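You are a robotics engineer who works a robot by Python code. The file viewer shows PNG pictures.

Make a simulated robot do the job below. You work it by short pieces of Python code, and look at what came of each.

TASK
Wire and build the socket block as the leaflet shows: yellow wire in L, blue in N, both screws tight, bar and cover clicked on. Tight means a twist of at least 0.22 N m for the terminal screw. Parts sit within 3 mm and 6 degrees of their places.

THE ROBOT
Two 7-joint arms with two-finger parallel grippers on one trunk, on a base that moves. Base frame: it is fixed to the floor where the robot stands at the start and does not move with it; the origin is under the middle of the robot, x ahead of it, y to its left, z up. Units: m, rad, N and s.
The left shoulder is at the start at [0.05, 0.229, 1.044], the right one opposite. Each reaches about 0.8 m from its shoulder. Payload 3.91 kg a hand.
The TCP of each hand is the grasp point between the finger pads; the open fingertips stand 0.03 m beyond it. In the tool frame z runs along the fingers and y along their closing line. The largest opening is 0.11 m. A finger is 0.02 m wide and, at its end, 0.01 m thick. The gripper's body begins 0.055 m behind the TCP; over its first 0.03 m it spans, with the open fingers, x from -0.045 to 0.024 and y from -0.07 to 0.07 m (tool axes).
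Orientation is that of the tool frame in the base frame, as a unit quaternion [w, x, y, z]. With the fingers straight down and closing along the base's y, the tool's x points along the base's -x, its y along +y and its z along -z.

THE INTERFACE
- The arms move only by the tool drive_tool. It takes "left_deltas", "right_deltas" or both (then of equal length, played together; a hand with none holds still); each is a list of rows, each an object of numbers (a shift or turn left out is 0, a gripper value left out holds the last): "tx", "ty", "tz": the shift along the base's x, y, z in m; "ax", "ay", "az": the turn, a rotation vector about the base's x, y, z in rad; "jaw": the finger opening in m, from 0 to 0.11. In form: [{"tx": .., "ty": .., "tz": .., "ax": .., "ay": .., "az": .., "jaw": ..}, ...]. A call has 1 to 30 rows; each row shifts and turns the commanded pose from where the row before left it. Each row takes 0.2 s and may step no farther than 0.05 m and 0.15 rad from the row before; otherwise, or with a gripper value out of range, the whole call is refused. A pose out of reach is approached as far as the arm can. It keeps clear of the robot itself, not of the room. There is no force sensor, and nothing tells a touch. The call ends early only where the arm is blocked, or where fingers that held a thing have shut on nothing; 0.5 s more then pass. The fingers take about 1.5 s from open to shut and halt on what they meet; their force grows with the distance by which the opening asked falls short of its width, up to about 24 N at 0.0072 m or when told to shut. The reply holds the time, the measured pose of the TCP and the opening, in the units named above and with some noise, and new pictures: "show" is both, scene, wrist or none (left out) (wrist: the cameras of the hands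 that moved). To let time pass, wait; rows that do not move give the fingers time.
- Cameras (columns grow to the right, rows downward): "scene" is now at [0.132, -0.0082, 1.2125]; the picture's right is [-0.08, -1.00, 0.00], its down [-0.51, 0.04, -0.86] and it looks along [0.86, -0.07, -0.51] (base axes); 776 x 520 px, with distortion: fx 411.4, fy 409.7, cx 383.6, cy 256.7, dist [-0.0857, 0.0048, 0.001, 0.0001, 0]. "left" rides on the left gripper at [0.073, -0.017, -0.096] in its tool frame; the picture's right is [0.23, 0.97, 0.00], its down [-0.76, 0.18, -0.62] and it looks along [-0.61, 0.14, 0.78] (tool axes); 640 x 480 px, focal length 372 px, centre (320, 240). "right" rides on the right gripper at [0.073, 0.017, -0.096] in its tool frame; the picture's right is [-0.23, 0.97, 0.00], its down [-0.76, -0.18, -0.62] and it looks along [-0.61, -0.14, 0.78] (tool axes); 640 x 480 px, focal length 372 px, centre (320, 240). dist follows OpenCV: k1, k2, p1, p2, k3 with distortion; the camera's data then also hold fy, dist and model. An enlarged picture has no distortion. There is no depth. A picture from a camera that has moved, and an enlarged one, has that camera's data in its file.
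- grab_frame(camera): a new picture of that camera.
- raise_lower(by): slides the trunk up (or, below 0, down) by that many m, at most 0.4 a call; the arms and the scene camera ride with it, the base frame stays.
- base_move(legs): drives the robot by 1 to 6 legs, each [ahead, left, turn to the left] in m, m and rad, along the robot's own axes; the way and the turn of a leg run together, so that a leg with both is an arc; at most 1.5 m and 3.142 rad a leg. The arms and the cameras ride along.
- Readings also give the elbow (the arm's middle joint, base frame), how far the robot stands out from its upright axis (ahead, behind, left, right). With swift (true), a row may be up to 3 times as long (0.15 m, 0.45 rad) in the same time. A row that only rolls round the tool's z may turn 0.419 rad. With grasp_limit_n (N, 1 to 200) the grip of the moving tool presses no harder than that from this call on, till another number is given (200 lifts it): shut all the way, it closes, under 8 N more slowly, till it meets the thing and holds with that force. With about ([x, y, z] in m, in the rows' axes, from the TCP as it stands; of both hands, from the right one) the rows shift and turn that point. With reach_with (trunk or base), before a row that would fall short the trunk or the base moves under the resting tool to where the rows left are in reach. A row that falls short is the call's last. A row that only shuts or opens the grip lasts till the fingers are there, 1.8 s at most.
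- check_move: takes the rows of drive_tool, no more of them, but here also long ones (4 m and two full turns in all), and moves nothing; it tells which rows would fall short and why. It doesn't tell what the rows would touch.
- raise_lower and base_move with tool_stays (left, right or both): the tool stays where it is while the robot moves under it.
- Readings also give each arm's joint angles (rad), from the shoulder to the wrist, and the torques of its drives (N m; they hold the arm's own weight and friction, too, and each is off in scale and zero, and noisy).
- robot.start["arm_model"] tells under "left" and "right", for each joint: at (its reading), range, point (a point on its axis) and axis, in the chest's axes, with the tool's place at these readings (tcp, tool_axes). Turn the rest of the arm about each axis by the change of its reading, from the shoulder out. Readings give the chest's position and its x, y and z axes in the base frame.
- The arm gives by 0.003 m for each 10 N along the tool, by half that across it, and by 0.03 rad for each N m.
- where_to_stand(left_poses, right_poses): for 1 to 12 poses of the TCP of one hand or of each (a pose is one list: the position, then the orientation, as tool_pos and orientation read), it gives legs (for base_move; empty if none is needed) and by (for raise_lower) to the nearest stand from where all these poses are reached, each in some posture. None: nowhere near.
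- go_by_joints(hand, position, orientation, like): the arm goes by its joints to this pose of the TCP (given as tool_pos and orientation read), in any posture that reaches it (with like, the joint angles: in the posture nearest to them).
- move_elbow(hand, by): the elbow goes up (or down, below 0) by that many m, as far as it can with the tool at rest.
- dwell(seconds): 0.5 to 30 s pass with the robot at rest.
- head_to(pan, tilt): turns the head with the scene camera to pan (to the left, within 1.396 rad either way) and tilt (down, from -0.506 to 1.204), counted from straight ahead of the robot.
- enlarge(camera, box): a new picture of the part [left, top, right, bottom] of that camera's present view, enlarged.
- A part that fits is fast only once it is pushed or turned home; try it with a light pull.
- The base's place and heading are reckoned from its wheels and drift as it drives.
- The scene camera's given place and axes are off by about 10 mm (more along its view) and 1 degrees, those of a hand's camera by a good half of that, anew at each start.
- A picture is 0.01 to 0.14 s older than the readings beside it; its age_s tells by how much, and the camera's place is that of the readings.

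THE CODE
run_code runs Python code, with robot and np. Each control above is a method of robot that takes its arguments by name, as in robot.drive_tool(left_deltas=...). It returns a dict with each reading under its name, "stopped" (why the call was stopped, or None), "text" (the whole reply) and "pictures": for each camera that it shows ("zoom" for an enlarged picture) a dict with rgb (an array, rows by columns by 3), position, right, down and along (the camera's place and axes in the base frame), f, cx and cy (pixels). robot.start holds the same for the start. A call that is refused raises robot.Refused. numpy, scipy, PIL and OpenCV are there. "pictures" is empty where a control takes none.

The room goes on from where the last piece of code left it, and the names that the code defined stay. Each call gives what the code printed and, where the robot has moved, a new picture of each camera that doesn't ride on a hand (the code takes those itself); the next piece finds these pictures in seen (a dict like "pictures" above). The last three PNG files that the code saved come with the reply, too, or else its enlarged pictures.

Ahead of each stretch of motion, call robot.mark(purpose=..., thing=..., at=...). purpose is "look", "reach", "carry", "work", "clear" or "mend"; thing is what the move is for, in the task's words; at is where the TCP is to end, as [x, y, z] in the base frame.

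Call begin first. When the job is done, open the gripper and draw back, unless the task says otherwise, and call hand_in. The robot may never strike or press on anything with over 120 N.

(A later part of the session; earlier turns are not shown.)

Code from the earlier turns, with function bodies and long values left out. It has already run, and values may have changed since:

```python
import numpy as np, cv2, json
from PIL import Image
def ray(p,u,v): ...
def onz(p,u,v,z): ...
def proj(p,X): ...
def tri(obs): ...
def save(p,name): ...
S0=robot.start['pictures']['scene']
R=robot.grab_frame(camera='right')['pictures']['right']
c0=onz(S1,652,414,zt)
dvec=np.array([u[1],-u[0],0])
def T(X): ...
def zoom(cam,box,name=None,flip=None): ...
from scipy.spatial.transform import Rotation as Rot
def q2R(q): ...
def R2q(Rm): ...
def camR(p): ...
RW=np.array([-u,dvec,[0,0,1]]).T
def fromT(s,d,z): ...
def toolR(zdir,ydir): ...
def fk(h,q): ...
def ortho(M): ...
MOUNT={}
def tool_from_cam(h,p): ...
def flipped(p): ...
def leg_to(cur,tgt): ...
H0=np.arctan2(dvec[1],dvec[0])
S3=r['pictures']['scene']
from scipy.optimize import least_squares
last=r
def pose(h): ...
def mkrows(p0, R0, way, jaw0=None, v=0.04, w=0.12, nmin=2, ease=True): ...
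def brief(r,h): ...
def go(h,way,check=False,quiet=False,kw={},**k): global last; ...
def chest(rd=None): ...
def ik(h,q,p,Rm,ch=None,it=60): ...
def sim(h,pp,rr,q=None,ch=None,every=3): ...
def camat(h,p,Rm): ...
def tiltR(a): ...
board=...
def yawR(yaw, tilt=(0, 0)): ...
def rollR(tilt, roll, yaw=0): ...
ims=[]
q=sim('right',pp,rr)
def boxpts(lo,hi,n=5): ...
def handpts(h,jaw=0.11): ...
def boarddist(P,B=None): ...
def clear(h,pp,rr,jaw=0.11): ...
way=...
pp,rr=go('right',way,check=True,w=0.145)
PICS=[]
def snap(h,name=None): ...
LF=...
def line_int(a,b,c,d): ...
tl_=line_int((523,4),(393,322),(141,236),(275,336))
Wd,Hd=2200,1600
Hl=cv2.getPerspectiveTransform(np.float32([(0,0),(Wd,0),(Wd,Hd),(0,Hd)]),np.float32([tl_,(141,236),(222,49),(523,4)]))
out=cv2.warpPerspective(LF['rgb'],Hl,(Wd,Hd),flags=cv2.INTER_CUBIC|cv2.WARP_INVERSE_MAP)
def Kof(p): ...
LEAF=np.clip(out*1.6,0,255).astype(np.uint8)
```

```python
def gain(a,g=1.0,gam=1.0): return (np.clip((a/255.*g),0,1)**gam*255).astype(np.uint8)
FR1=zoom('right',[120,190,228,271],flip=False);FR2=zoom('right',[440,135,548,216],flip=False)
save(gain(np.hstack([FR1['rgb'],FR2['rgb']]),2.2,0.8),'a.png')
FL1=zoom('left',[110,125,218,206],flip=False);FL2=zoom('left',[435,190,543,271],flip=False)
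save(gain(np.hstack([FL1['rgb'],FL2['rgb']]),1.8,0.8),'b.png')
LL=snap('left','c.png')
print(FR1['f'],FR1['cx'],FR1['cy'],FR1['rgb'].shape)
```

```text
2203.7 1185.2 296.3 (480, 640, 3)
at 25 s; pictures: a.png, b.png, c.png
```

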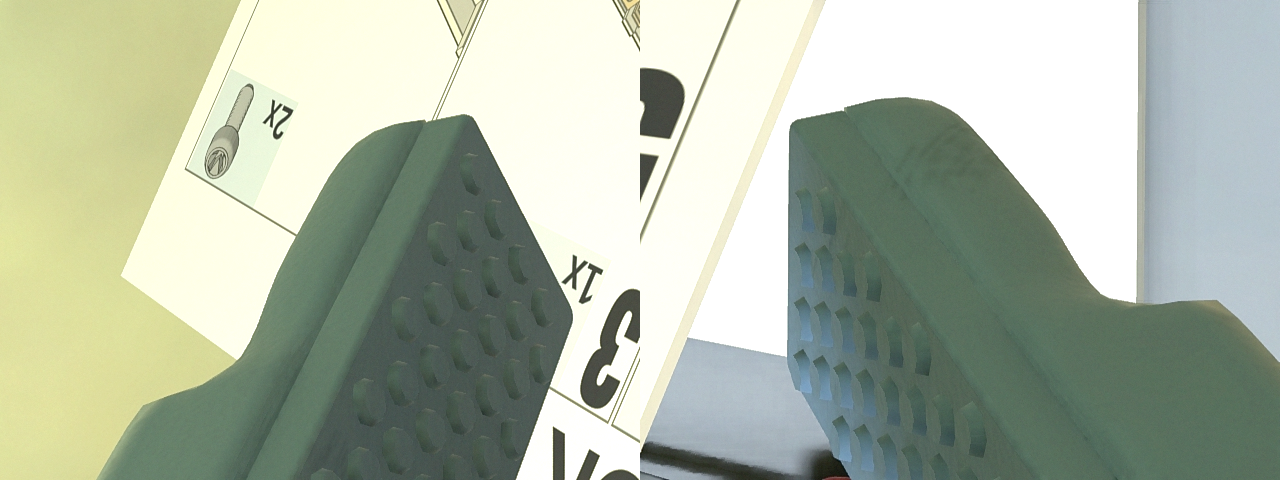

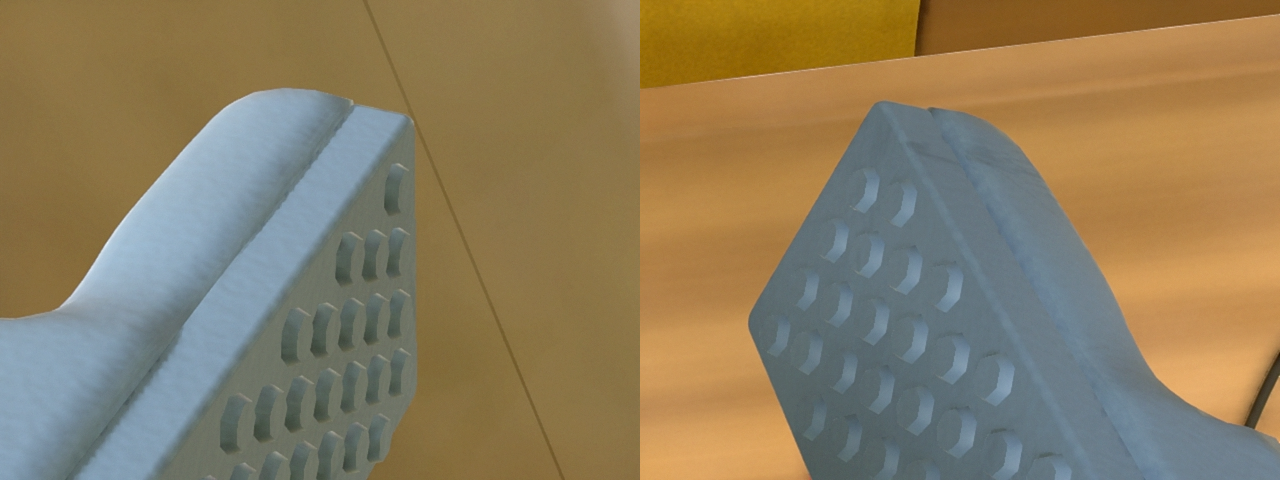

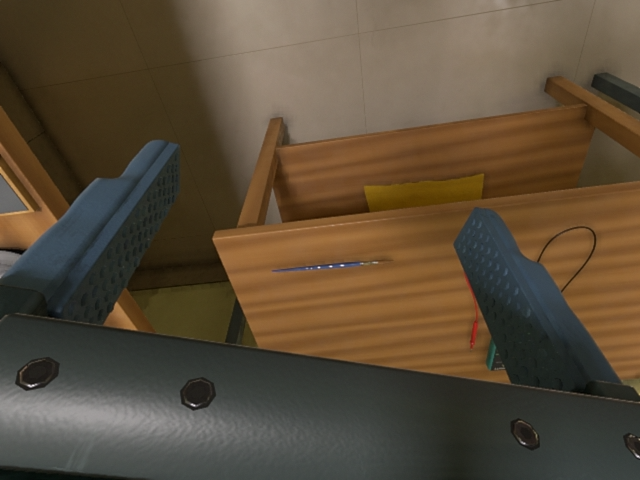

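```python
def flipped(p):
    q=dict(p);h,w=p['rgb'].shape[:2]
    q['rgb']=p['rgb'][::-1,::-1].copy();q['right']=-np.array(p['right']);q['down']=-np.array(p['down'])
    q['cx']=w-p['cx'];q['cy']=h-p['cy'];q['flip']=not p.get('flip',False);return q
STAND=1
def zoom(cam,box,name=None,flip=False):
    p=robot.enlarge(camera=cam,box=[int(round(b)) for b in box])['pictures']['zoom']
    p['cam']=cam;p['stand']=STAND
    if flip: p=flipped(p)
    if name: save(p,name)
    return p
SZ=dict(scene=(776,520),left=(640,480),right=(640,480))
def zat(cam,uv,k=5.9,**kw):
    W_,H_=SZ[cam];w,h=int(W_/k),int(H_/k)
    x0=int(np.clip(uv[0]-w/2,0,W_-w));y0=int(np.clip(uv[1]-h/2,0,H_-h))
    return zoom(cam,[x0,y0,x0+w,y0+h],**kw)
def snap(h,name=None):
    p=robot.grab_frame(camera=h)['pictures'][h]
    p['cam']=h;p['stand']=STAND;PICS.append(p)
    if name: save(p,name)
    return p
def multi(items,name,ts=200,cols=6,g=1.3):
    # items: (label, cam, (u,v))
    tiles=[];info=[];base={}
    for lab,cam,uv in items:
        if cam not in base: base[cam]=snap(cam)
        z=zat(cam,uv);o,d=ray(base[cam],*uv);c=proj(z,o+d)
        h,w=z['rgb'].shape[:2];x0=int(np.clip(c[0]-ts/2,0,w-ts));y0=int(np.clip(c[1]-ts/2,0,h-ts))
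        t=gain(z['rgb'][y0:y0+ts,x0:x0+ts],g,0.85).copy();cv2.putText(t,lab,(2,12),0,0.45,(0,255,0),1);t[0]=0;t[:,0]=0
        tiles.append(t);info.append((lab,z,x0,y0))
    cols=min(cols,len(tiles))
    while len(tiles)%cols: tiles.append(np.zeros_like(tiles[0]))
    save(np.vstack([np.hstack(tiles[i:i+cols]) for i in range(0,len(tiles),cols)]),name)
    return dict(info=info,ts=ts,cols=cols)
OBS=[]
def addobs(sheet,pts):
    for (U,V_) in pts:
        i=int(V_//sheet['ts'])*sheet['cols']+int(U//sheet['ts']);lab,z,x0,y0=sheet['info'][i]
        OBS.append((lab,z,U%sheet['ts']+x0,V_%sheet['ts']+y0))
M1=multi([('sb-','right',(96,395)),('sa-','right',(189,383)),('sa+','right',(448,350)),('sb+','right',(571,335)),
          ('sb-','left',(37,373)),('sa-','left',(198,392)),('sa+','left',(525,433))],'a.png',ts=300,cols=4,g=1.8)
M2=multi([('brd_br','right',(524,4)),('mat_fl','right',(187,15)),('ytip','right',(460,277)),('btip','right',(463,298)),('brd_tl','right',(141,236)),
   ('brd_tl','scene',(202,104)),('brd_tr','scene',(490,135)),('brd_br','scene',(481,255)),('mat_fr','scene',(514,246)),('mat_nr','scene',(462,507)),('mat_nl','scene',(75,357)),('pl_nr','scene',(461,323)),('pl_nl','scene',(221,264)),('ytip','scene',(369,380)),('btip','scene',(352,413)),('Nhole','scene',(259,347)),('Lhole','scene',(251,357)),('ftA','scene',(489,90))],'b.png')
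```

```text
at 25 s; pictures: a.png, b.png
```

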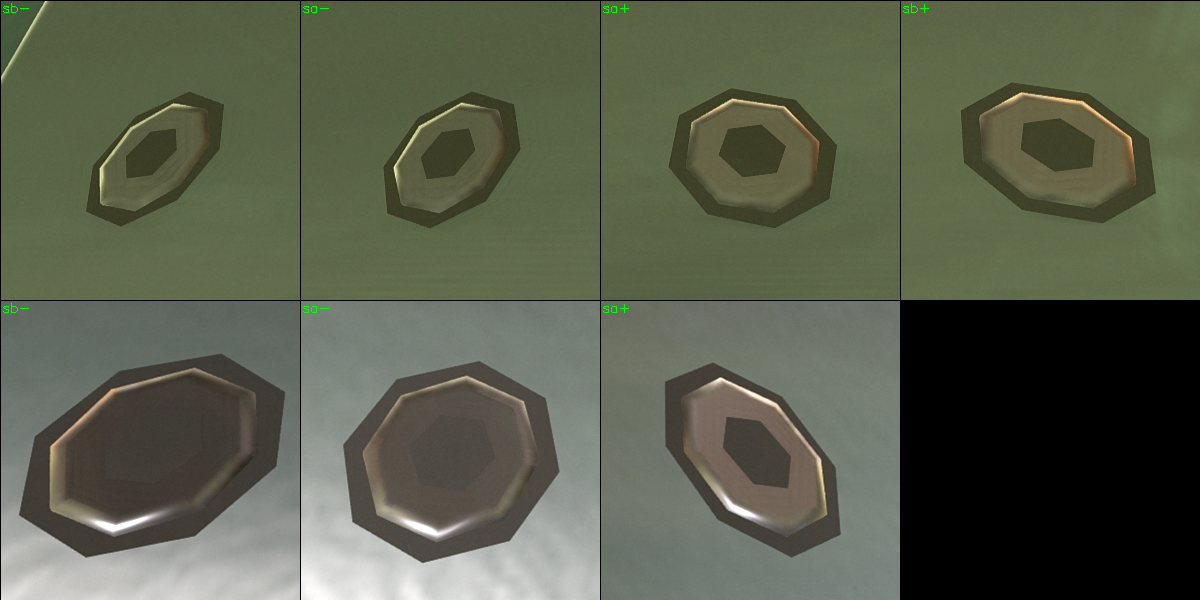

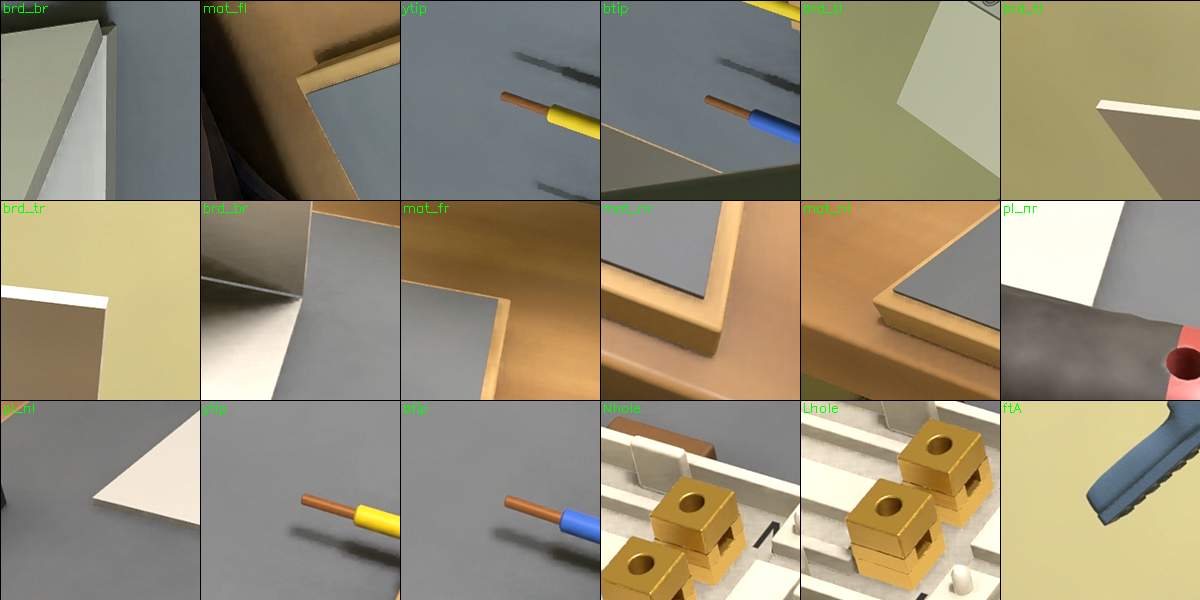

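```python
addobs(M1,[(151,153.5),(448,153.5),(752,150.5),(1057.5,145),(154,450),(452,452.5),(757,452.5)])
addobs(M2,[(97,20),(309,93),(502,96),(706,99),(897,102),(1101,100),(108,297),(497,298),(703,295),(893,290),(93,497),(303,498),(507,501),(691,502),(888,506)])
for z,c in ((FR1,'right'),(FR2,'right'),(FL1,'left'),(FL2,'left')): z['cam']=c;z['stand']=1
TOBS=[(FR1,1,-1,0.1102,471,112),(FR1,-1,-1,0.1102,575,317),(FR2,1,1,0.1102,149,121),(FR2,-1,1,0.1102,148,383),
      (FL1,1,-1,0.1099,414,116),(FL1,-1,-1,0.1099,417,394),(FL2,1,1,0.1099,237,99),(FL2,-1,1,0.1099,106,324)]
board=[fromT(0.415,0.30,1.055),fromT(0.85,0.30,1.055),fromT(0.415,0.462,0.785),fromT(0.85,0.462,0.785)]
way=[(fromT(0.39,0.495,0.95),rollR(22,10),0.03),(fromT(0.41,0.5,0.90),rollR(20,0))]
pp,rr=go('right',way,check=True,w=0.145)
if clear('right',pp,rr)>0.025:
    robot.mark(purpose='reach',thing='brass contact strip behind the leaflet',at=[float(x) for x in fromT(0.445,0.5,0.82)])
    go('right',way,w=0.145);P1=snap('right','a.png')
```

```text
13 every row is in reach
board clearance 0.016 at 13 max d 0.613
at 25 s; pictures: scene
```

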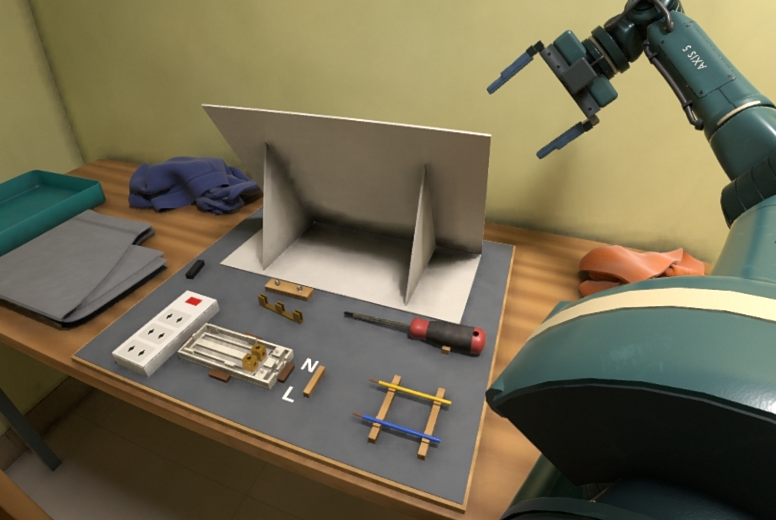

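```python
CAL=dict(right=np.zeros(6),left=np.zeros(6),scene=np.zeros(6));SOFF={}
def cal(p,C=None):
    C=CAL if C is None else C;c=C[p['cam']];F=np.diag([-1,-1,1]) if p.get('flip') else np.eye(3)
    if '_R' not in p or p.get('_f')!=p.get('flip'): p['_R']=ortho(camR(p))@F;p['_f']=p.get('flip')
    Rc=p['_R'];R2_=Rc@Rot.from_rotvec(c[:3]).as_matrix()@F
    q=dict(p);q['position']=np.array(p['position'])+Rc@c[3:];q['right'],q['down'],q['along']=R2_.T;return q
def intool(p,C=None):
    # calibrated camera expressed in its hand's tool frame
    C=CAL if C is None else C;h=p['cam'];c=C[h];F=np.diag([-1,-1,1]) if p.get('flip') else np.eye(3)
    Rc=MOUNT[h][1];R2_=Rc@Rot.from_rotvec(c[:3]).as_matrix()@F
    q=dict(p);q['position']=MOUNT[h][0]+Rc@c[3:];q['right'],q['down'],q['along']=R2_.T;return q
PTS={}
def BA(verbose=True,skip=()):
    global PTS
    from collections import Counter
    obs=[o for o in OBS if o[0][:2] not in('sa','sb') and o[0] not in skip]
    key=lambda o:(o[0],o[1]['stand'])
    cnt=Counter(key(o) for o in obs);names=[n for n in cnt if cnt[n]>=2];obs=[o for o in obs if key(o) in names]
    X0=[tri([(cal(o[1]),o[2],o[3]) for o in obs if key(o)==n])[0] for n in names]
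    x0=np.r_[CAL['right'],CAL['left'],CAL['scene'],0,0,np.ravel(X0)]
    def res(x,show=False):
        C=dict(right=x[:6],left=x[6:12],scene=x[12:18]);X=x[20:].reshape(-1,3);r_=[]
        for k,(a,b) in dict(right=(0.008,0.004),left=(0.008,0.004),scene=(0.015,0.009)).items(): r_+=[C[k][:3]/a,C[k][3:]/b]
        r_.append([x[18]/0.0005,x[19]/0.0007])
        for o in obs:
            q=cal(o[1],C);P=X[names.index(key(o))];D=np.linalg.norm(P-q['position']);e=proj(q,P)-o[2:4]
            r_.append(e/np.hypot(1.2,q['f']*0.00008/D))
            if show and np.abs(e).max()>show: print(key(o),o[1]['cam'],np.round(e,1))
        for z,sx,sy,gap,U,V_ in TOBS:
            e=proj(intool(z,C),[sx*(0.01+x[18]),sy*(gap/2+x[19]),0.03])-[U,V_];r_.append(e/2.5)
            if show and np.abs(e).max()>show: print('pad',z['cam'],sx,sy,gap,np.round(e,1))
        return np.concatenate(r_)
    s=least_squares(res,x0,loss='soft_l1',x_scale=0.001);x=s.x
    CAL.update(right=x[:6],left=x[6:12],scene=x[12:18]);sd=np.sqrt(np.diag(np.linalg.inv(s.jac.T@s.jac)))
    PTS={n:x[20+3*i:23+3*i] for i,n in enumerate(names)}
    if verbose:
        res(x,3);print('cost',s.cost,len(s.fun)-len(x),'pad',x[18:20]*1e3)
        for i,k in enumerate(('right','left','scene')): print(k,np.round(CAL[k]*1e3,2),np.round(sd[6*i:6*i+6]*1e3,2))
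        for i,n in enumerate(names):
            if n[1]==STAND: print(n,T(PTS[n]),np.round(sd[20+3*i:23+3*i]*1e3,2))
BA()
way=[(fromT(0.375,0.468,0.99),rollR(30,40),0.03),(fromT(0.41,0.5,0.90),rollR(20,0))]
pp,rr=go('right',way,check=True,w=0.145)
if clear('right',pp,rr,0.07)>0.025:
    robot.mark(purpose='reach',thing='brass contact strip behind the leaflet',at=[float(x) for x in fromT(0.445,0.5,0.82)])
    go('right',way,w=0.145);P1=snap('right','a.png')
```

```text
pad right 1 1 0.1102 [0.9 3. ]
pad right -1 1 0.1102 [-0.5 -9.7]
cost 9.94044176328 19 pad [-0.317   0.0542]
right [  7.33  -5.86  -6.4   -3.28  -3.26 -11.68] [9.81 8.12 3.55 1.46 1.58 1.9 ]
left [-0.33 -7.5  -3.81 -2.39 -4.44  4.42] [7.23 9.57 2.37 1.57 1.05 1.71]
scene [-0.62 -2.22 -2.3  -0.71  0.52  0.64] [10.79 11.46 12.12  6.07  7.37  8.06]
('ytip', 1) [0.5026 0.1051 0.8021] [3.87 7.01 6.09]
('btip', 1) [0.502  0.0549 0.802 ] [4.24 7.38 6.21]
('brd_tl', 1) [0.8415 0.2924 1.0574] [5.34 8.02 4.01]
13 every row is in reach
board clearance 0.033 at 13 max d 0.595
t 28.2 stopped None tcp [0.412  0.5015 0.9009] gap 0.0298 q [1.208, 1.48, -0.981, 0.852, -1.45, 1.534, -1.005] elbow [0.2093 0.2379 1.0373] tau [6.74, 5.58, 4.14, 0.11, 0.47, -0.26, -0.07] chest 1.0436
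["right joints allow a turn about the tool's z of: [4.014, -1.92]"]
 err mm [ 0.4937 -0.4151  1.0508] rot [ 0.0026 -0.      0.0029]
at 28 s; pictures: scene, a.png
```

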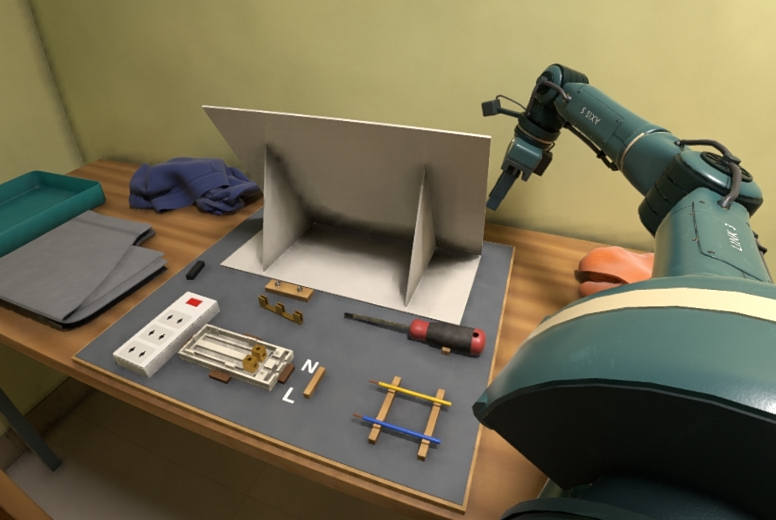

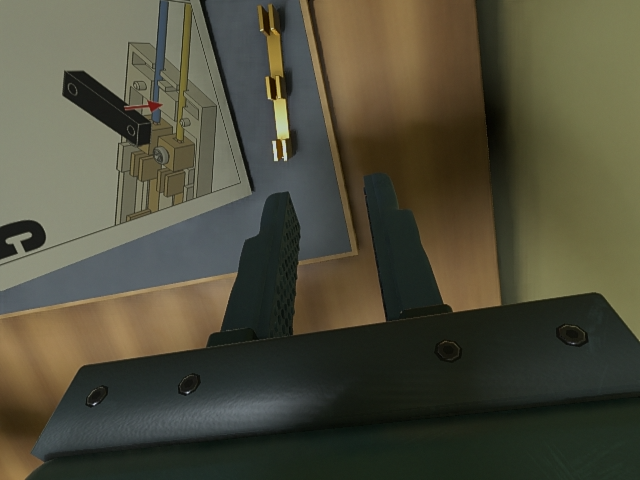

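```python
TOBS.pop(3)
M1=multi([('brd_br','right',(250,193)),('mat_fr','right',(352,251)),('pad-','right',(292,208)),('pad+','right',(366,190)),('clipR','right',(281,148)),('clipM','right',(275,86)),('clipL','right',(268,20)),('lf_grid','right',(240,182))],'a.png',ts=300,cols=4,g=1.5)
print([ (i[0],i[2],i[3]) for i in M1['info']])
Pm=PICS[1];Pm['stand']=1
Image.fromarray(Pm['rgb']).crop((540,20,640,190)).resize((600,1020),Image.BICUBIC).save('b.png')
```

```text
[('brd_br', 169, 92), ('mat_fr', 169, 92), ('pad-', 169, 92), ('pad+', 169, 92), ('clipR', 169, 92), ('clipM', 169, 92), ('clipL', 169, 0), ('lf_grid', 169, 92)]
at 28 s; pictures: a.png, b.png
```

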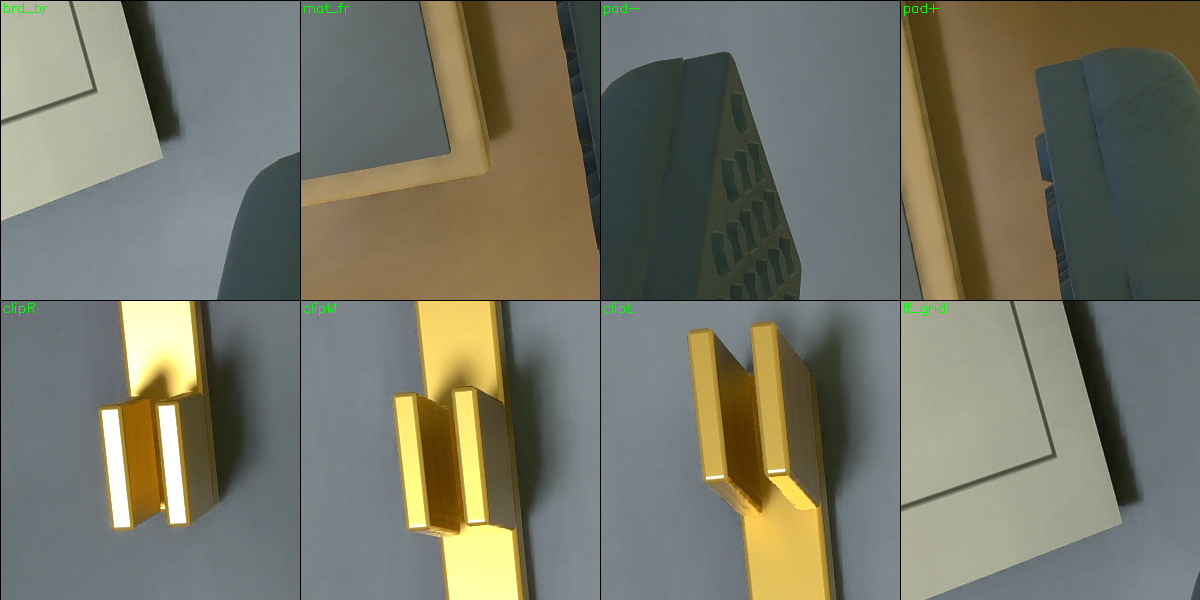

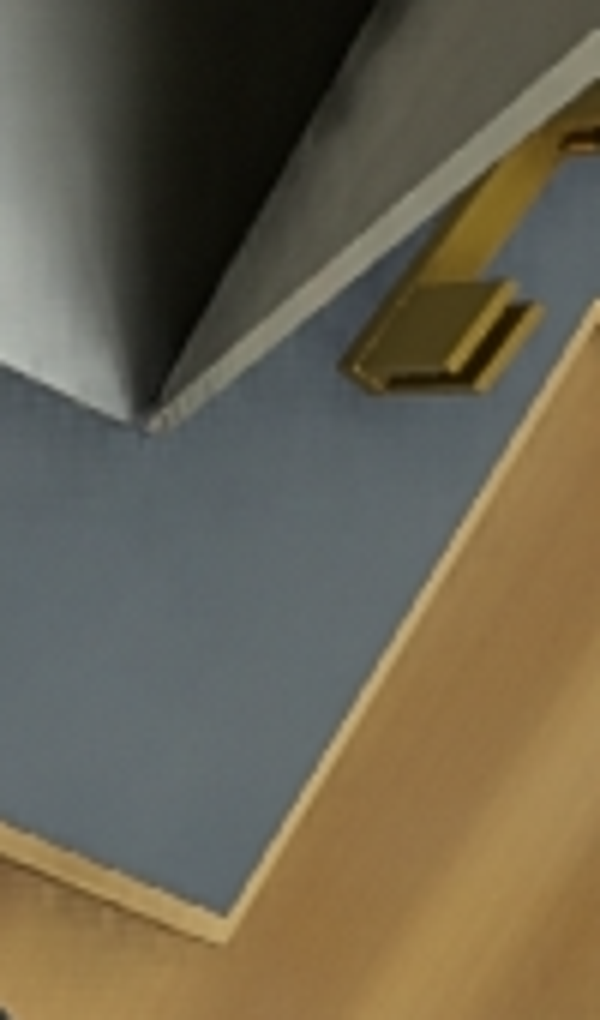

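```python
import inspect
def sheetpt(sheet,U,V_):
    i=int(V_//sheet['ts'])*sheet['cols']+int(U//sheet['ts']);lab,z,x0,y0=sheet['info'][i]
    return z,U%sheet['ts']+x0,V_%sheet['ts']+y0
def addpad(sheet,sx,sy,gap,U,V_):
    z,a,b=sheetpt(sheet,U,V_);TOBS.append((z,sx,sy,gap,a,b))
def up6(p,k=4):
    q=dict(p)
    for n in ('f','fy','cx','cy'):
        if n in q: q[n]=q[n]*k
    return q
addobs(M1,[(163,158),(450,153),(144.5,465.8),(440.3,458.8),(739,402.5)])
OBS.append(('clipR',up6(Pm),622.6*4,76.4*4));OBS.append(('mat_fr',up6(Pm),577.3*4,172.5*4))
addpad(M1,1,-1,0.0298,731,50);addpad(M1,-1,-1,0.0298,802,267);addpad(M1,1,1,0.0298,1034,68)
BA()
zc=PTS[('clipR',1)][2]
for n in ('clipR','clipM','clipL'):
    o=[o for o in OBS if o[0]==n][0];print(n,T(onz(cal(o[1]),o[2],o[3],zc)))
zm=PTS[('mat_fr',1)][2]
for n in ('mat_nr','mat_nl','mat_fl'):
    o=[o for o in OBS if o[0]==n][0];print(n,T(onz(cal(o[1]),o[2],o[3],zm)))
for a in [(392,394),(475,386),(488,524),(406,531)]:
    z,U,V_=sheetpt(M1,*a);print(T(onz(cal(z),U,V_,zc)))
```

```text
('mat_fr', 1) right [0.2 4.3]
cost 10.49552528981124 28 pad [-0.2589  0.8975]
right [  3.9   -7.31  -1.96  -3.21  -3.38 -14.21] [3.14 2.95 2.03 0.54 0.5  0.62]
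left [ 1.58 -5.94 -3.44 -2.68 -3.93  2.36] [7.3  8.76 2.14 1.45 1.05 0.48]
scene [ 0.92  2.66 -1.21 -0.77 -1.09  0.71] [9.54 4.39 7.47 5.25 6.66 6.83]
('brd_br', 1) [0.4192 0.4444 0.8001] [0.42 0.31 1.85]
('ytip', 1) [0.5005 0.1059 0.8059] [1.57 3.78 2.4 ]
('btip', 1) [0.5    0.0557 0.806 ] [1.87 4.23 2.52]
('brd_tl', 1) [0.8384 0.2947 1.0594] [3.1  5.92 1.64]
('mat_fr', 1) [0.3666 0.4988 0.7914] [0.46 0.26 1.24]
('clipR', 1) [0.4424 0.4708 0.8103] [0.4  0.27 1.2 ]
clipR [0.4424 0.4708 0.8103]
clipM [0.4761 0.4755 0.8103]
clipL [0.5098 0.4804 0.8103]
mat_nr [0.3646 0.006  0.7914]
mat_nl [0.8997 0.0046 0.7914]
mat_fl [0.9013 0.493  0.7914]
[0.4825 0.4725 0.8103]
[0.4814 0.4802 0.8103]
[0.4697 0.4785 0.8103]
[0.4707 0.4707 0.8103]
at 28 s; pictures: none, as the robot has not moved
```

```python
board=[fromT(0.419,0.2947,1.0594),fromT(0.84,0.2947,1.0594),fromT(0.419,0.4444,0.80),fromT(0.84,0.4444,0.80)]
UP=np.array([0,0,1.0])
def tcp_for(tip,Rm): return np.array(tip)-0.03*Rm[:,2]
q=intool(P1)
for uv in ((82,365),(600,292)):
    o,d=ray(q,*uv);print(o+d*(-0.055-o[2])/d[2])
Rg=rollR(15,0,-8.1);print(RW.T@Rg)
clipM=fromT(0.4761,0.4755,0.8103)
pg=tcp_for(clipM-0.0085*UP,Rg)
way=[(pg+0.022*UP,Rg,0.018)]
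pp,rr=go('right',way,check=True);clear('right',pp,rr,0.02);sim('right',pp,rr)
go('right',way,v=0.025);P2=snap('right','a.png')
z=zat('right',proj(cal(P2),clipM),k=2.2,name='b.png');ZZ=z
```

```text
[ 0.023  -0.0557 -0.055 ]
[ 0.0225  0.0561 -0.055 ]
[[-0.9563  0.1409 -0.2562]
 [ 0.1361  0.99    0.0365]
 [ 0.2588 -0.     -0.9659]]
4 every row is in reach
board clearance 0.006 at 4 max d 0.57
0 [ 1.2   1.49 -0.98  0.87 -1.44  1.53 -1.  ] 0.0 elb [0.204 0.237 1.039] wr [0.345 0.499 1.08 ]
3 [ 1.14  1.44 -1.04  1.01 -1.49  1.42 -0.71] 0.0 elb [0.218 0.239 1.029] wr [0.407 0.473 1.044]
4 [ 1.13  1.42 -1.05  1.02 -1.51  1.4  -0.66] 0.0 elb [0.223 0.24  1.026] wr [0.42  0.467 1.036]
t 29.7 stopped None tcp [0.4677 0.4758 0.8524] gap 0.018 q [1.127, 1.415, -1.038, 1.009, -1.518, 1.412, -0.658] elbow [0.2241 0.2383 1.0251] tau [7.24, 6.24, 5.14, 0.33, 0.34, -0.27, -0.06] chest 1.0436
["right joints allow a turn about the tool's z of: [3.665, -2.269]"]
 err mm [ 0.1434  0.0854 -0.4342] rot [-0.0031 -0.0026 -0.0054]
at 30 s; pictures: scene, a.png, b.png
```

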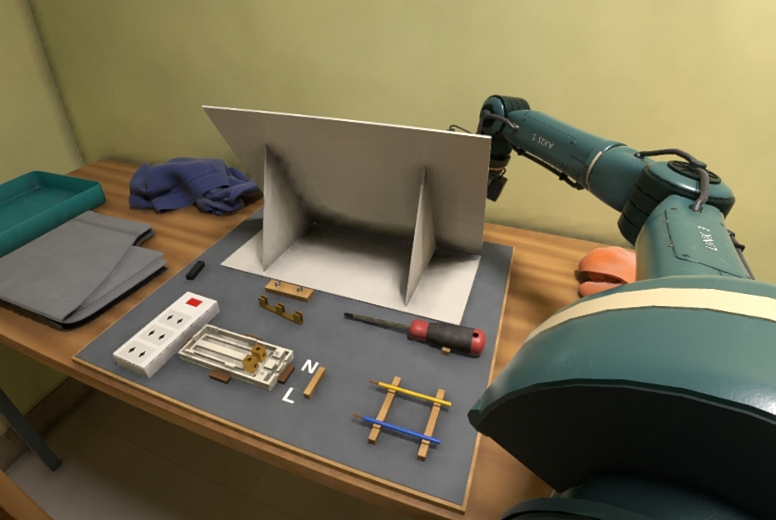

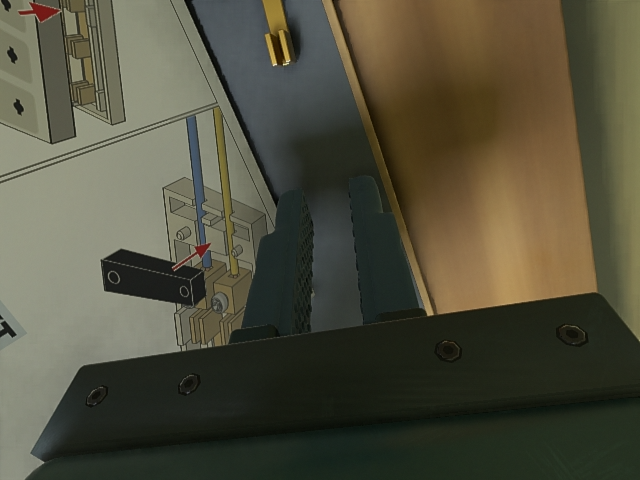

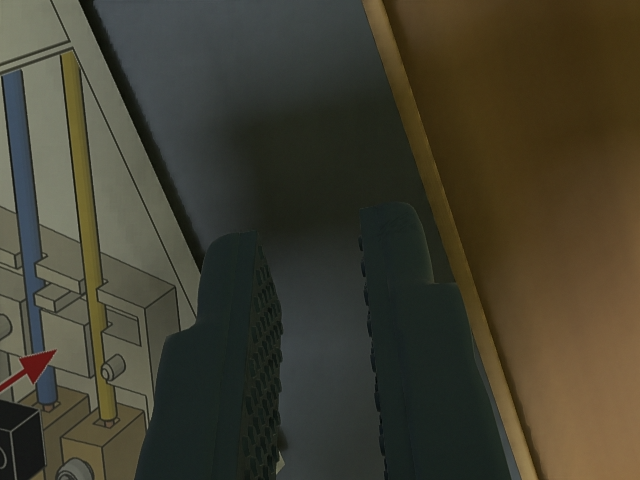

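```python
print('brd_br predicted',proj(cal(P2),PTS[('brd_br',1)]),'clipM',proj(cal(P2),clipM))
print('now',T(onz(cal(P2),279,45,0.8103)))
P3=snap('right','a.png')
M1=multi([('c2R','right',(280,45)),('pad-','right',(305,205)),('pad+','right',(352,190))],'b.png',ts=400,cols=4,g=1.5)
print(T(P1['position']),T(P2['position']))
hp=np.array([[sx*.01,0,.03] for sx in(-1,1)])
for i in range(len(pp)): print([T(pp[i]+rr[i].apply(h_)) for h_ in hp])
```

```text
brd_br predicted [315.6355 299.5111] clipM [331.4523 193.8615]
now [0.5407 0.4773 0.8103]
[0.4455 0.5162 1.016 ] [0.5114 0.4983 0.9635]
[array([0.4104, 0.4997, 0.8694]), array([0.4292, 0.4996, 0.8763])]
[array([0.4197, 0.4954, 0.8614]), array([0.4386, 0.4958, 0.868 ])]
[array([0.4384, 0.487 , 0.8453]), array([0.4575, 0.4883, 0.8513])]
[array([0.4572, 0.4784, 0.8292]), array([0.4763, 0.4807, 0.8347])]
[array([0.4665, 0.4741, 0.8212]), array([0.4857, 0.4769, 0.8264])]
at 30 s; pictures: a.png, b.png
```

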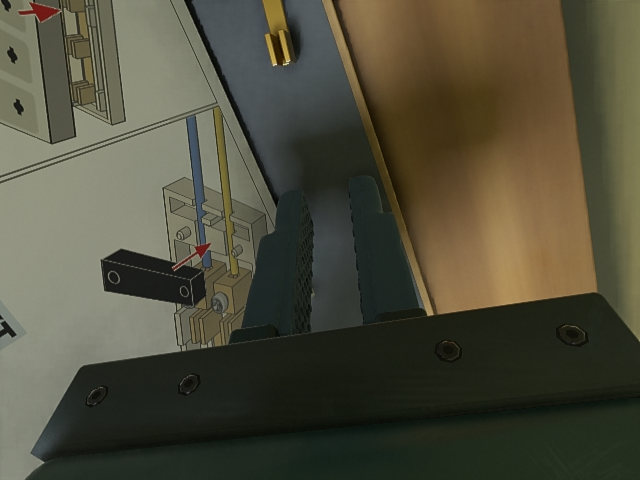

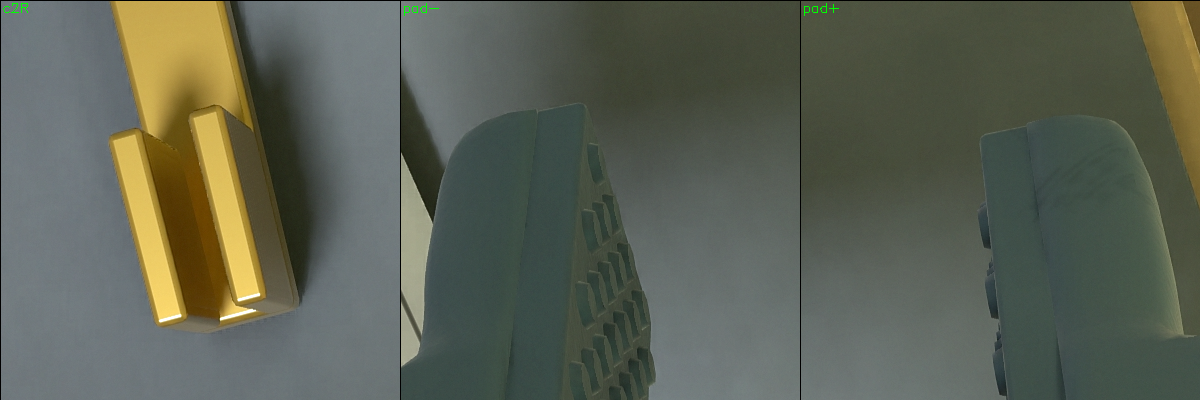

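```python
addpad(M1,1,-1,0.018,586,102);addpad(M1,1,1,0.018,979,135)
cs=[]
for a in [(108,133),(221,103),(267,300),(158,328)]:
    z,U,V_=sheetpt(M1,*a);cs.append(T(onz(cal(z),U,V_,0.8103)))
cs=np.array(cs);print(cs);dd=cs[0]+cs[1]-cs[2]-cs[3];dd/=np.linalg.norm(dd);print(cs.mean(0),np.degrees(np.arctan2(dd[1],dd[0])))
addobs(M1,[(188.5,216)])
cM=cs.mean(0)+0.034*dd;clipM=fromT(*cM);print(cM)
def handpts(h,jaw=0.11):
    sg=1 if h=='right' else -1
    return np.r_[boxpts([-.01,-jaw/2-.011,0.0],[.01,jaw/2+.011,.03]),boxpts([-.012,-jaw/2-.017,-.055],[.012,jaw/2+.017,0.005]),boxpts([-.024,-.057,-.1],[.024,.057,-.055]),boxpts([-.045,-.025,-.1],[.035,.025,-.065]),boxpts([-.04,-.04,-.23],[.04,.04,-.1]),boxpts([.05,sg*.017-.025,-.15],[.11,sg*.017+.03,-.085])]
def armclear(h,q,ch=None):
    cp,cR=ch or chest();P=fk(h,q)[2]@cR.T+cp
    return boarddist(P[3]+np.linspace(0,1,40)[:,None]*(P[5]-P[3]))
print('now',armclear('right',last['right_joint angles']))
yaw=-np.degrees(np.arctan2(dd[1],dd[0]))
for tilt in (30,35,40,45,50):
  for lean in (0,5,10):
    Rg=Rot.from_rotvec(RW@[-np.radians(lean),0,0]).as_matrix()@rollR(tilt,0,yaw)
    corner=clipM-0.0114*UP+RW@[0.001,0,0];pg=corner-Rg@[-0.01,0,0.03]
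    q,e=ik('right',last['right_joint angles'],pg,Rg);hp=handpts('right',0.018)
    print(tilt,lean,round(e,4),'arm',round(armclear('right',q),3),'finger',round(boarddist(pg+hp[:250]@Rg.T),4),'hand',round(boarddist(pg+hp[250:]@Rg.T),4),np.round(q,2))
z=zoom('scene',[440,70,720,260],'a.png')
```

```text
[[0.5465 0.4735 0.8103]
 [0.5453 0.4813 0.8103]
 [0.5334 0.4795 0.8103]
 [0.5345 0.4718 0.8103]]
[0.5399 0.4765 0.8103] 8.15968129526812
[0.5736 0.4814 0.8103]
now 0.09460060243454628
30 0 0.0 arm 0.047 finger 0.0172 hand 0.0092 [ 1.1   1.24 -1.01  0.87 -1.42  1.15 -0.71]
30 5 0.0 arm 0.045 finger 0.0173 hand 0.0171 [ 1.15  1.17 -0.99  0.71 -1.41  1.26 -0.78]
30 10 0.0 arm 0.035 finger 0.0176 hand 0.0251 [ 1.24  1.07 -0.97  0.48 -1.42  1.37 -0.87]
35 0 0.0 arm 0.056 finger 0.0169 hand 0.006 [ 1.03  1.3  -1.    0.93 -1.31  1.05 -0.75]
35 5 0.0 arm 0.056 finger 0.0173 hand 0.0136 [ 1.07  1.24 -0.98  0.79 -1.29  1.16 -0.79]
35 10 0.0 arm 0.051 finger 0.0176 hand 0.0213 [ 1.14  1.16 -0.96  0.61 -1.29  1.28 -0.85]
40 0 0.0 arm 0.063 finger 0.0159 hand 0.0026 [ 0.96  1.35 -1.    0.98 -1.18  0.94 -0.81]
40 5 0.0 arm 0.065 finger 0.0173 hand 0.0098 [ 1.    1.29 -0.97  0.86 -1.16  1.06 -0.84]
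40 10 0.0 arm 0.063 finger 0.0176 hand 0.0172 [ 1.05  1.22 -0.95  0.71 -1.16  1.18 -0.87]
45 0 0.0 arm 0.068 finger 0.015 hand 0.0009 [ 0.9   1.39 -1.01  1.01 -1.02  0.84 -0.9 ]
45 5 0.0 arm 0.071 finger 0.0173 hand 0.0059 [ 0.92  1.33 -0.97  0.9  -1.01  0.96 -0.91]
45 10 0.0 arm 0.072 finger 0.0176 hand 0.0129 [ 0.97  1.27 -0.94  0.78 -1.02  1.08 -0.91]
50 0 0.0 arm 0.071 finger 0.0139 hand 0.0006 [ 0.84  1.42 -1.02  1.04 -0.84  0.75 -1.03]
50 5 0.0 arm 0.076 finger 0.0163 hand 0.0018 [ 0.85  1.37 -0.98  0.94 -0.84  0.86 -1.01]
50 10 0.0 arm 0.078 finger 0.0176 hand 0.0084 [ 0.88  1.32 -0.94  0.83 -0.86  0.98 -0.98]
at 30 s; pictures: a.png
```

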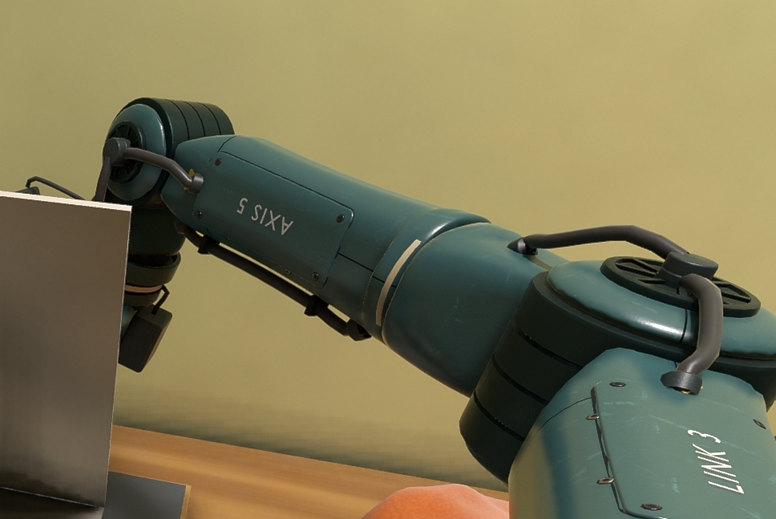

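```python
Rg=Rot.from_rotvec(RW@[-np.radians(4),0,0]).as_matrix()@rollR(36,0,yaw)
corner=clipM-0.0112*UP+RW@[0.002,0,0];pg=corner-Rg@[-0.01,0,0.03]
way=[(pg+0.018*UP+RW@[0.015,-0.001,0],Rg),(pg,Rg)]
pp,rr=go('right',way,check=True,v=0.02,w=0.08);clear('right',pp,rr,0.018)
robot.mark(purpose='reach',thing='brass contact strip behind the leaflet',at=[float(x) for x in pg])
go('right',way,v=0.02,w=0.08);P2=snap('right','a.png');print('arm',armclear('right',last['right_joint angles']))
z=zat('right',proj(cal(P2),clipM),k=2.2,name='b.png');print(proj(cal(z),clipM))
```

```text
7 every row is in reach
board clearance 0.011 at 7 max d 0.543
t 31.7 stopped None tcp [0.5634 0.4864 0.8295] gap 0.018 q [1.107, 1.244, -1.051, 0.789, -1.237, 1.117, -0.82] elbow [0.2719 0.2416 1.0002] tau [9.69, 6.27, 4.2, 0.61, 0.4, -0.43, 0.04] chest 1.0431
["right joints allow a turn about the tool's z of: [3.84, -2.094]"]
 err mm [-1.4103  3.3279 -0.6376] rot [0.0007 0.0005 0.0006]
arm 0.05727978339765592
[320.8825 241.4458]
at 32 s; pictures: scene, a.png, b.png
```

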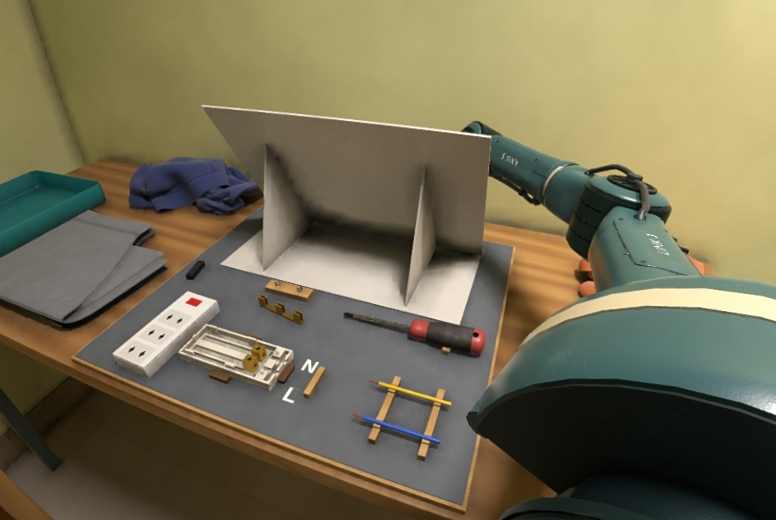

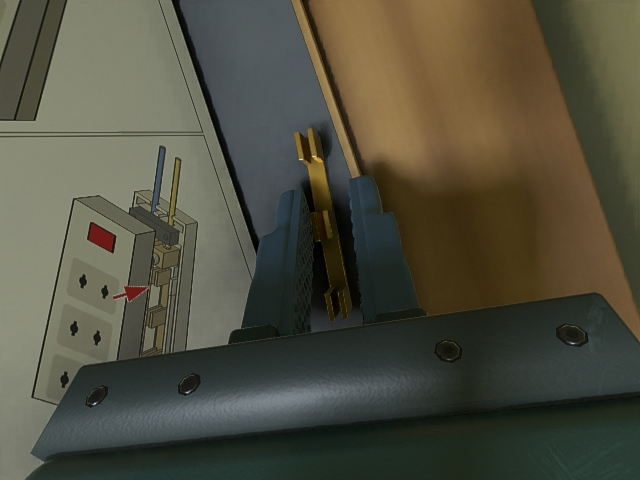

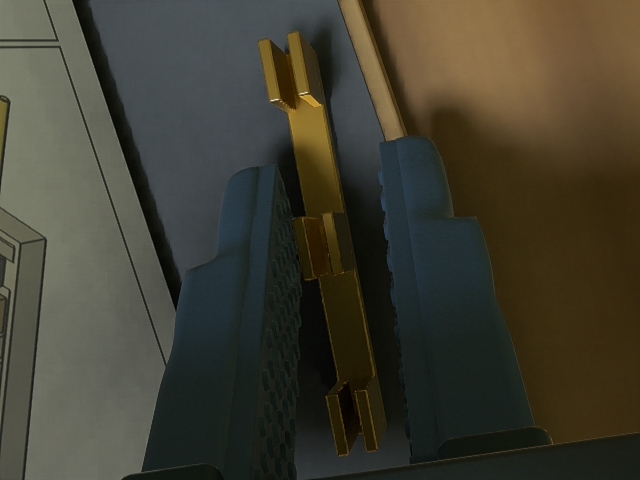

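```python
go('right',[(pg+RW@[0.0008,0,0],Rg)])
last=robot.drive_tool(right_deltas=[{'jaw':0.0}]);brief(last,'right')
p1,R1=pose('right')
if 0.004<last['right_finger_gap']<0.011:
    robot.mark(purpose='carry',thing='brass contact strip',at=[float(x) for x in fromT(0.69,0.11,0.83)])
    go('right',[(p1+RW@[0.03,0,0.03],R1)],v=0.02)
P2=snap('right','a.png')
z=zat('right',(328,225),k=2.2);save(gain(z['rgb'],1.6,0.8),'b.png');Zs=z
```

```text
t 32.4 stopped None tcp [0.5617 0.4817 0.8286] gap 0.018 q [1.086, 1.274, -1.052, 0.845, -1.229, 1.1, -0.794] elbow [0.2622 0.242  1.0021] tau [9.45, 6.37, 4.65, 0.47, 0.62, -0.36, 0.0] chest 1.0431
["right joints allow a turn about the tool's z of: [3.84, -2.094]"]
 err mm [ 1.7393 -1.2858 -0.7378] rot [ 0.0008 -0.0028 -0.0003]
t 33.0 stopped None tcp [0.5618 0.4822 0.83  ] gap 0.0072 q [1.087, 1.274, -1.052, 0.845, -1.23, 1.1, -0.794] elbow [0.2669 0.2423 1.004 ] tau [9.49, 6.74, 4.43, -0.08, 0.5, -0.3, -0.02] chest 1.0431
["right joints allow a turn about the tool's z of: [3.84, -2.094]"]
t 34.4 stopped None tcp [0.5306 0.4813 0.8591] gap 0.0072 q [1.084, 1.384, -1.037, 0.948, -1.208, 1.14, -0.768] elbow [0.2349 0.242  1.0177] tau [8.63, 5.94, 5.3, 0.11, 0.48, -0.43, -0.03] chest 1.0431
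["right joints allow a turn about the tool's z of: [3.665, -2.094]"]
 err mm [-1.0678 -1.3178 -0.7937] rot [-0.0002 -0.0007  0.0009]
at 34 s; pictures: scene, a.png, b.png
```

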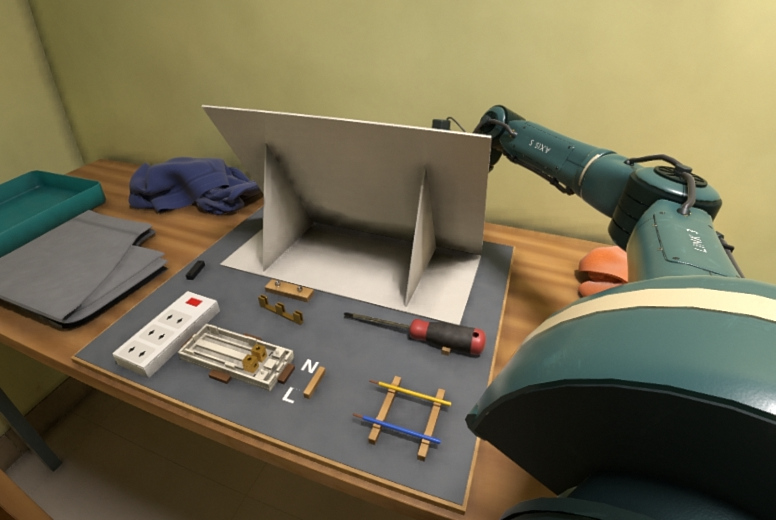

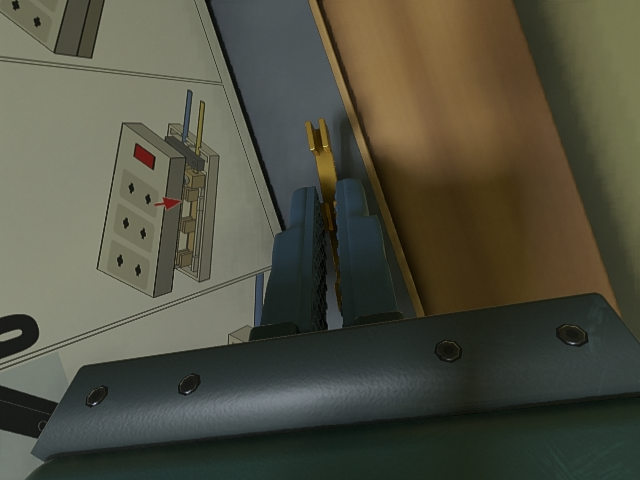

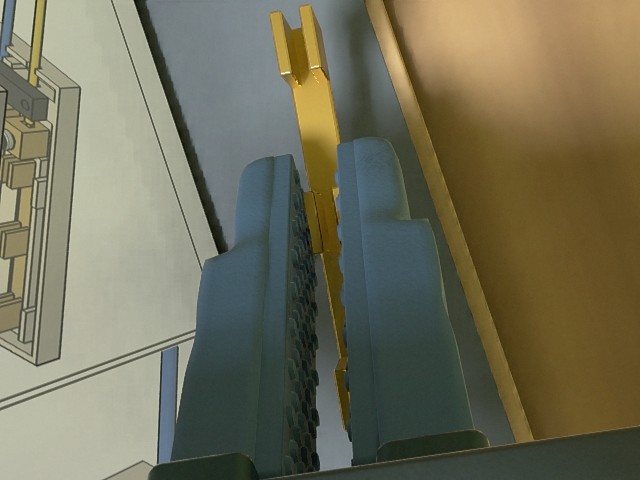

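```python
Rp=rollR(36,0,0)
way=[(fromT(0.36,0.465,0.885),rollR(36,0,-4)),(fromT(0.315,0.33,0.90),Rp),(fromT(0.38,0.19,0.90),Rp),(fromT(0.60,0.115,0.90),Rp)]
pp,rr=go('right',way,check=True);sim('right',pp,rr)
if clear('right',pp,rr,0.008)>0.02:
    go('right',way)
    lg=leg_to(last['robot x, y, heading'],[*fromT(0.58,-0.30,0)[:2],H0]);print(lg)
    last=robot.base_move(legs=[lg],tool_stays='right');brief(last,'right');print(T([*last['robot x, y, heading'][:2],0]),last['robot x, y, heading'][2]-H0)
    last=robot.head_to(pan=0.1,tilt=0.85);STAND=2
    P1=snap('right','a.png');PL=snap('left','b.png')
```

```text
19 right hand would fall short: row 15, 16 (row 15: joint 4 at its end (1 is at the shoulder); short by 0.033 m and 0.0 rad; another posture of the arm reaches the last pose; with reach_with the robot looks for a place from which the rows are in reach)
0 [ 1.08  1.39 -1.04  0.97 -1.2   1.13 -0.76] 0.0 elb [0.23  0.241 1.018] wr [0.42  0.474 1.013]
3 [ 0.94  1.66 -1.09  1.03 -0.9   1.13 -1.03] 0.0 elb [0.162 0.223 1.057] wr [0.309 0.484 1.029]
6 [ 0.95  2.02 -1.32  1.38 -0.64  1.01 -1.21] 0.0 elb [0.087 0.17  1.115] wr [0.225 0.428 1.044]
9 [ 0.99  2.35 -1.41  1.89 -0.64  0.86 -1.19] 0.0 elb [0.034 0.093 1.157] wr [0.206 0.317 1.054]
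12 [ 0.86  2.5  -1.33  2.35 -0.71  0.56 -0.95] 0.0 elb [0.039 0.059 1.2  ] wr [0.256 0.207 1.054]
15 [ 0.43  2.43 -0.9   2.51 -0.82  0.23 -0.5 ] 0.0111 elb [0.121 0.104 1.253] wr [0.343 0.151 1.055]
18 [-0.2   2.57 -0.22  2.39  0.53 -0.07 -1.39] 0.0 elb [0.28  0.121 1.291] wr [0.464 0.115 1.054]
19 [-0.28  2.57 -0.13  2.33  0.88 -0.09 -1.7 ] 0.0 elb [0.298 0.127 1.286] wr [0.488 0.115 1.054]
board clearance 0.023 at 0 max d 0.55
t 37.9 stopped None tcp [0.4194 0.1593 0.9003] gap 0.0072 q [0.623, 2.464, -1.094, 2.512, -0.81, 0.323, -0.648] elbow [0.0814 0.0837 1.2375] tau [-0.77, 6.42, 3.52, -1.67, 0.29, -0.45, 0.03] chest 1.0429
['right hand out of reach, approached as far as the arm can: row 15 (row 15: joint 4 at its end (1 is at the shoulder); short by 0.036 m and 0.0 rad)', "right joints allow a turn about the tool's z of: [4.363, -2.793]"]
 err mm [179.6239  42.7602  -0.9067] rot [-0.0023 -0.001   0.0004]
[0.15750514956912012, 0.24091224527415722, -1.200240914607654]
t 42.3 stopped None tcp [0.4222 0.1588 0.9002] gap 0.0072 q [0.234, 1.965, -0.428, 2.201, -0.969, 0.658, -0.627] elbow [0.0563 0.0353 1.157 ] tau [5.48, 8.39, 4.62, -1.81, 0.4, -0.43, -0.04] chest 1.0421
['cut short: leg 1']
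[ 0.4154 -0.3387  0.    ] 0.7202409146076539
at 44 s; pictures: scene, a.png, b.png
```

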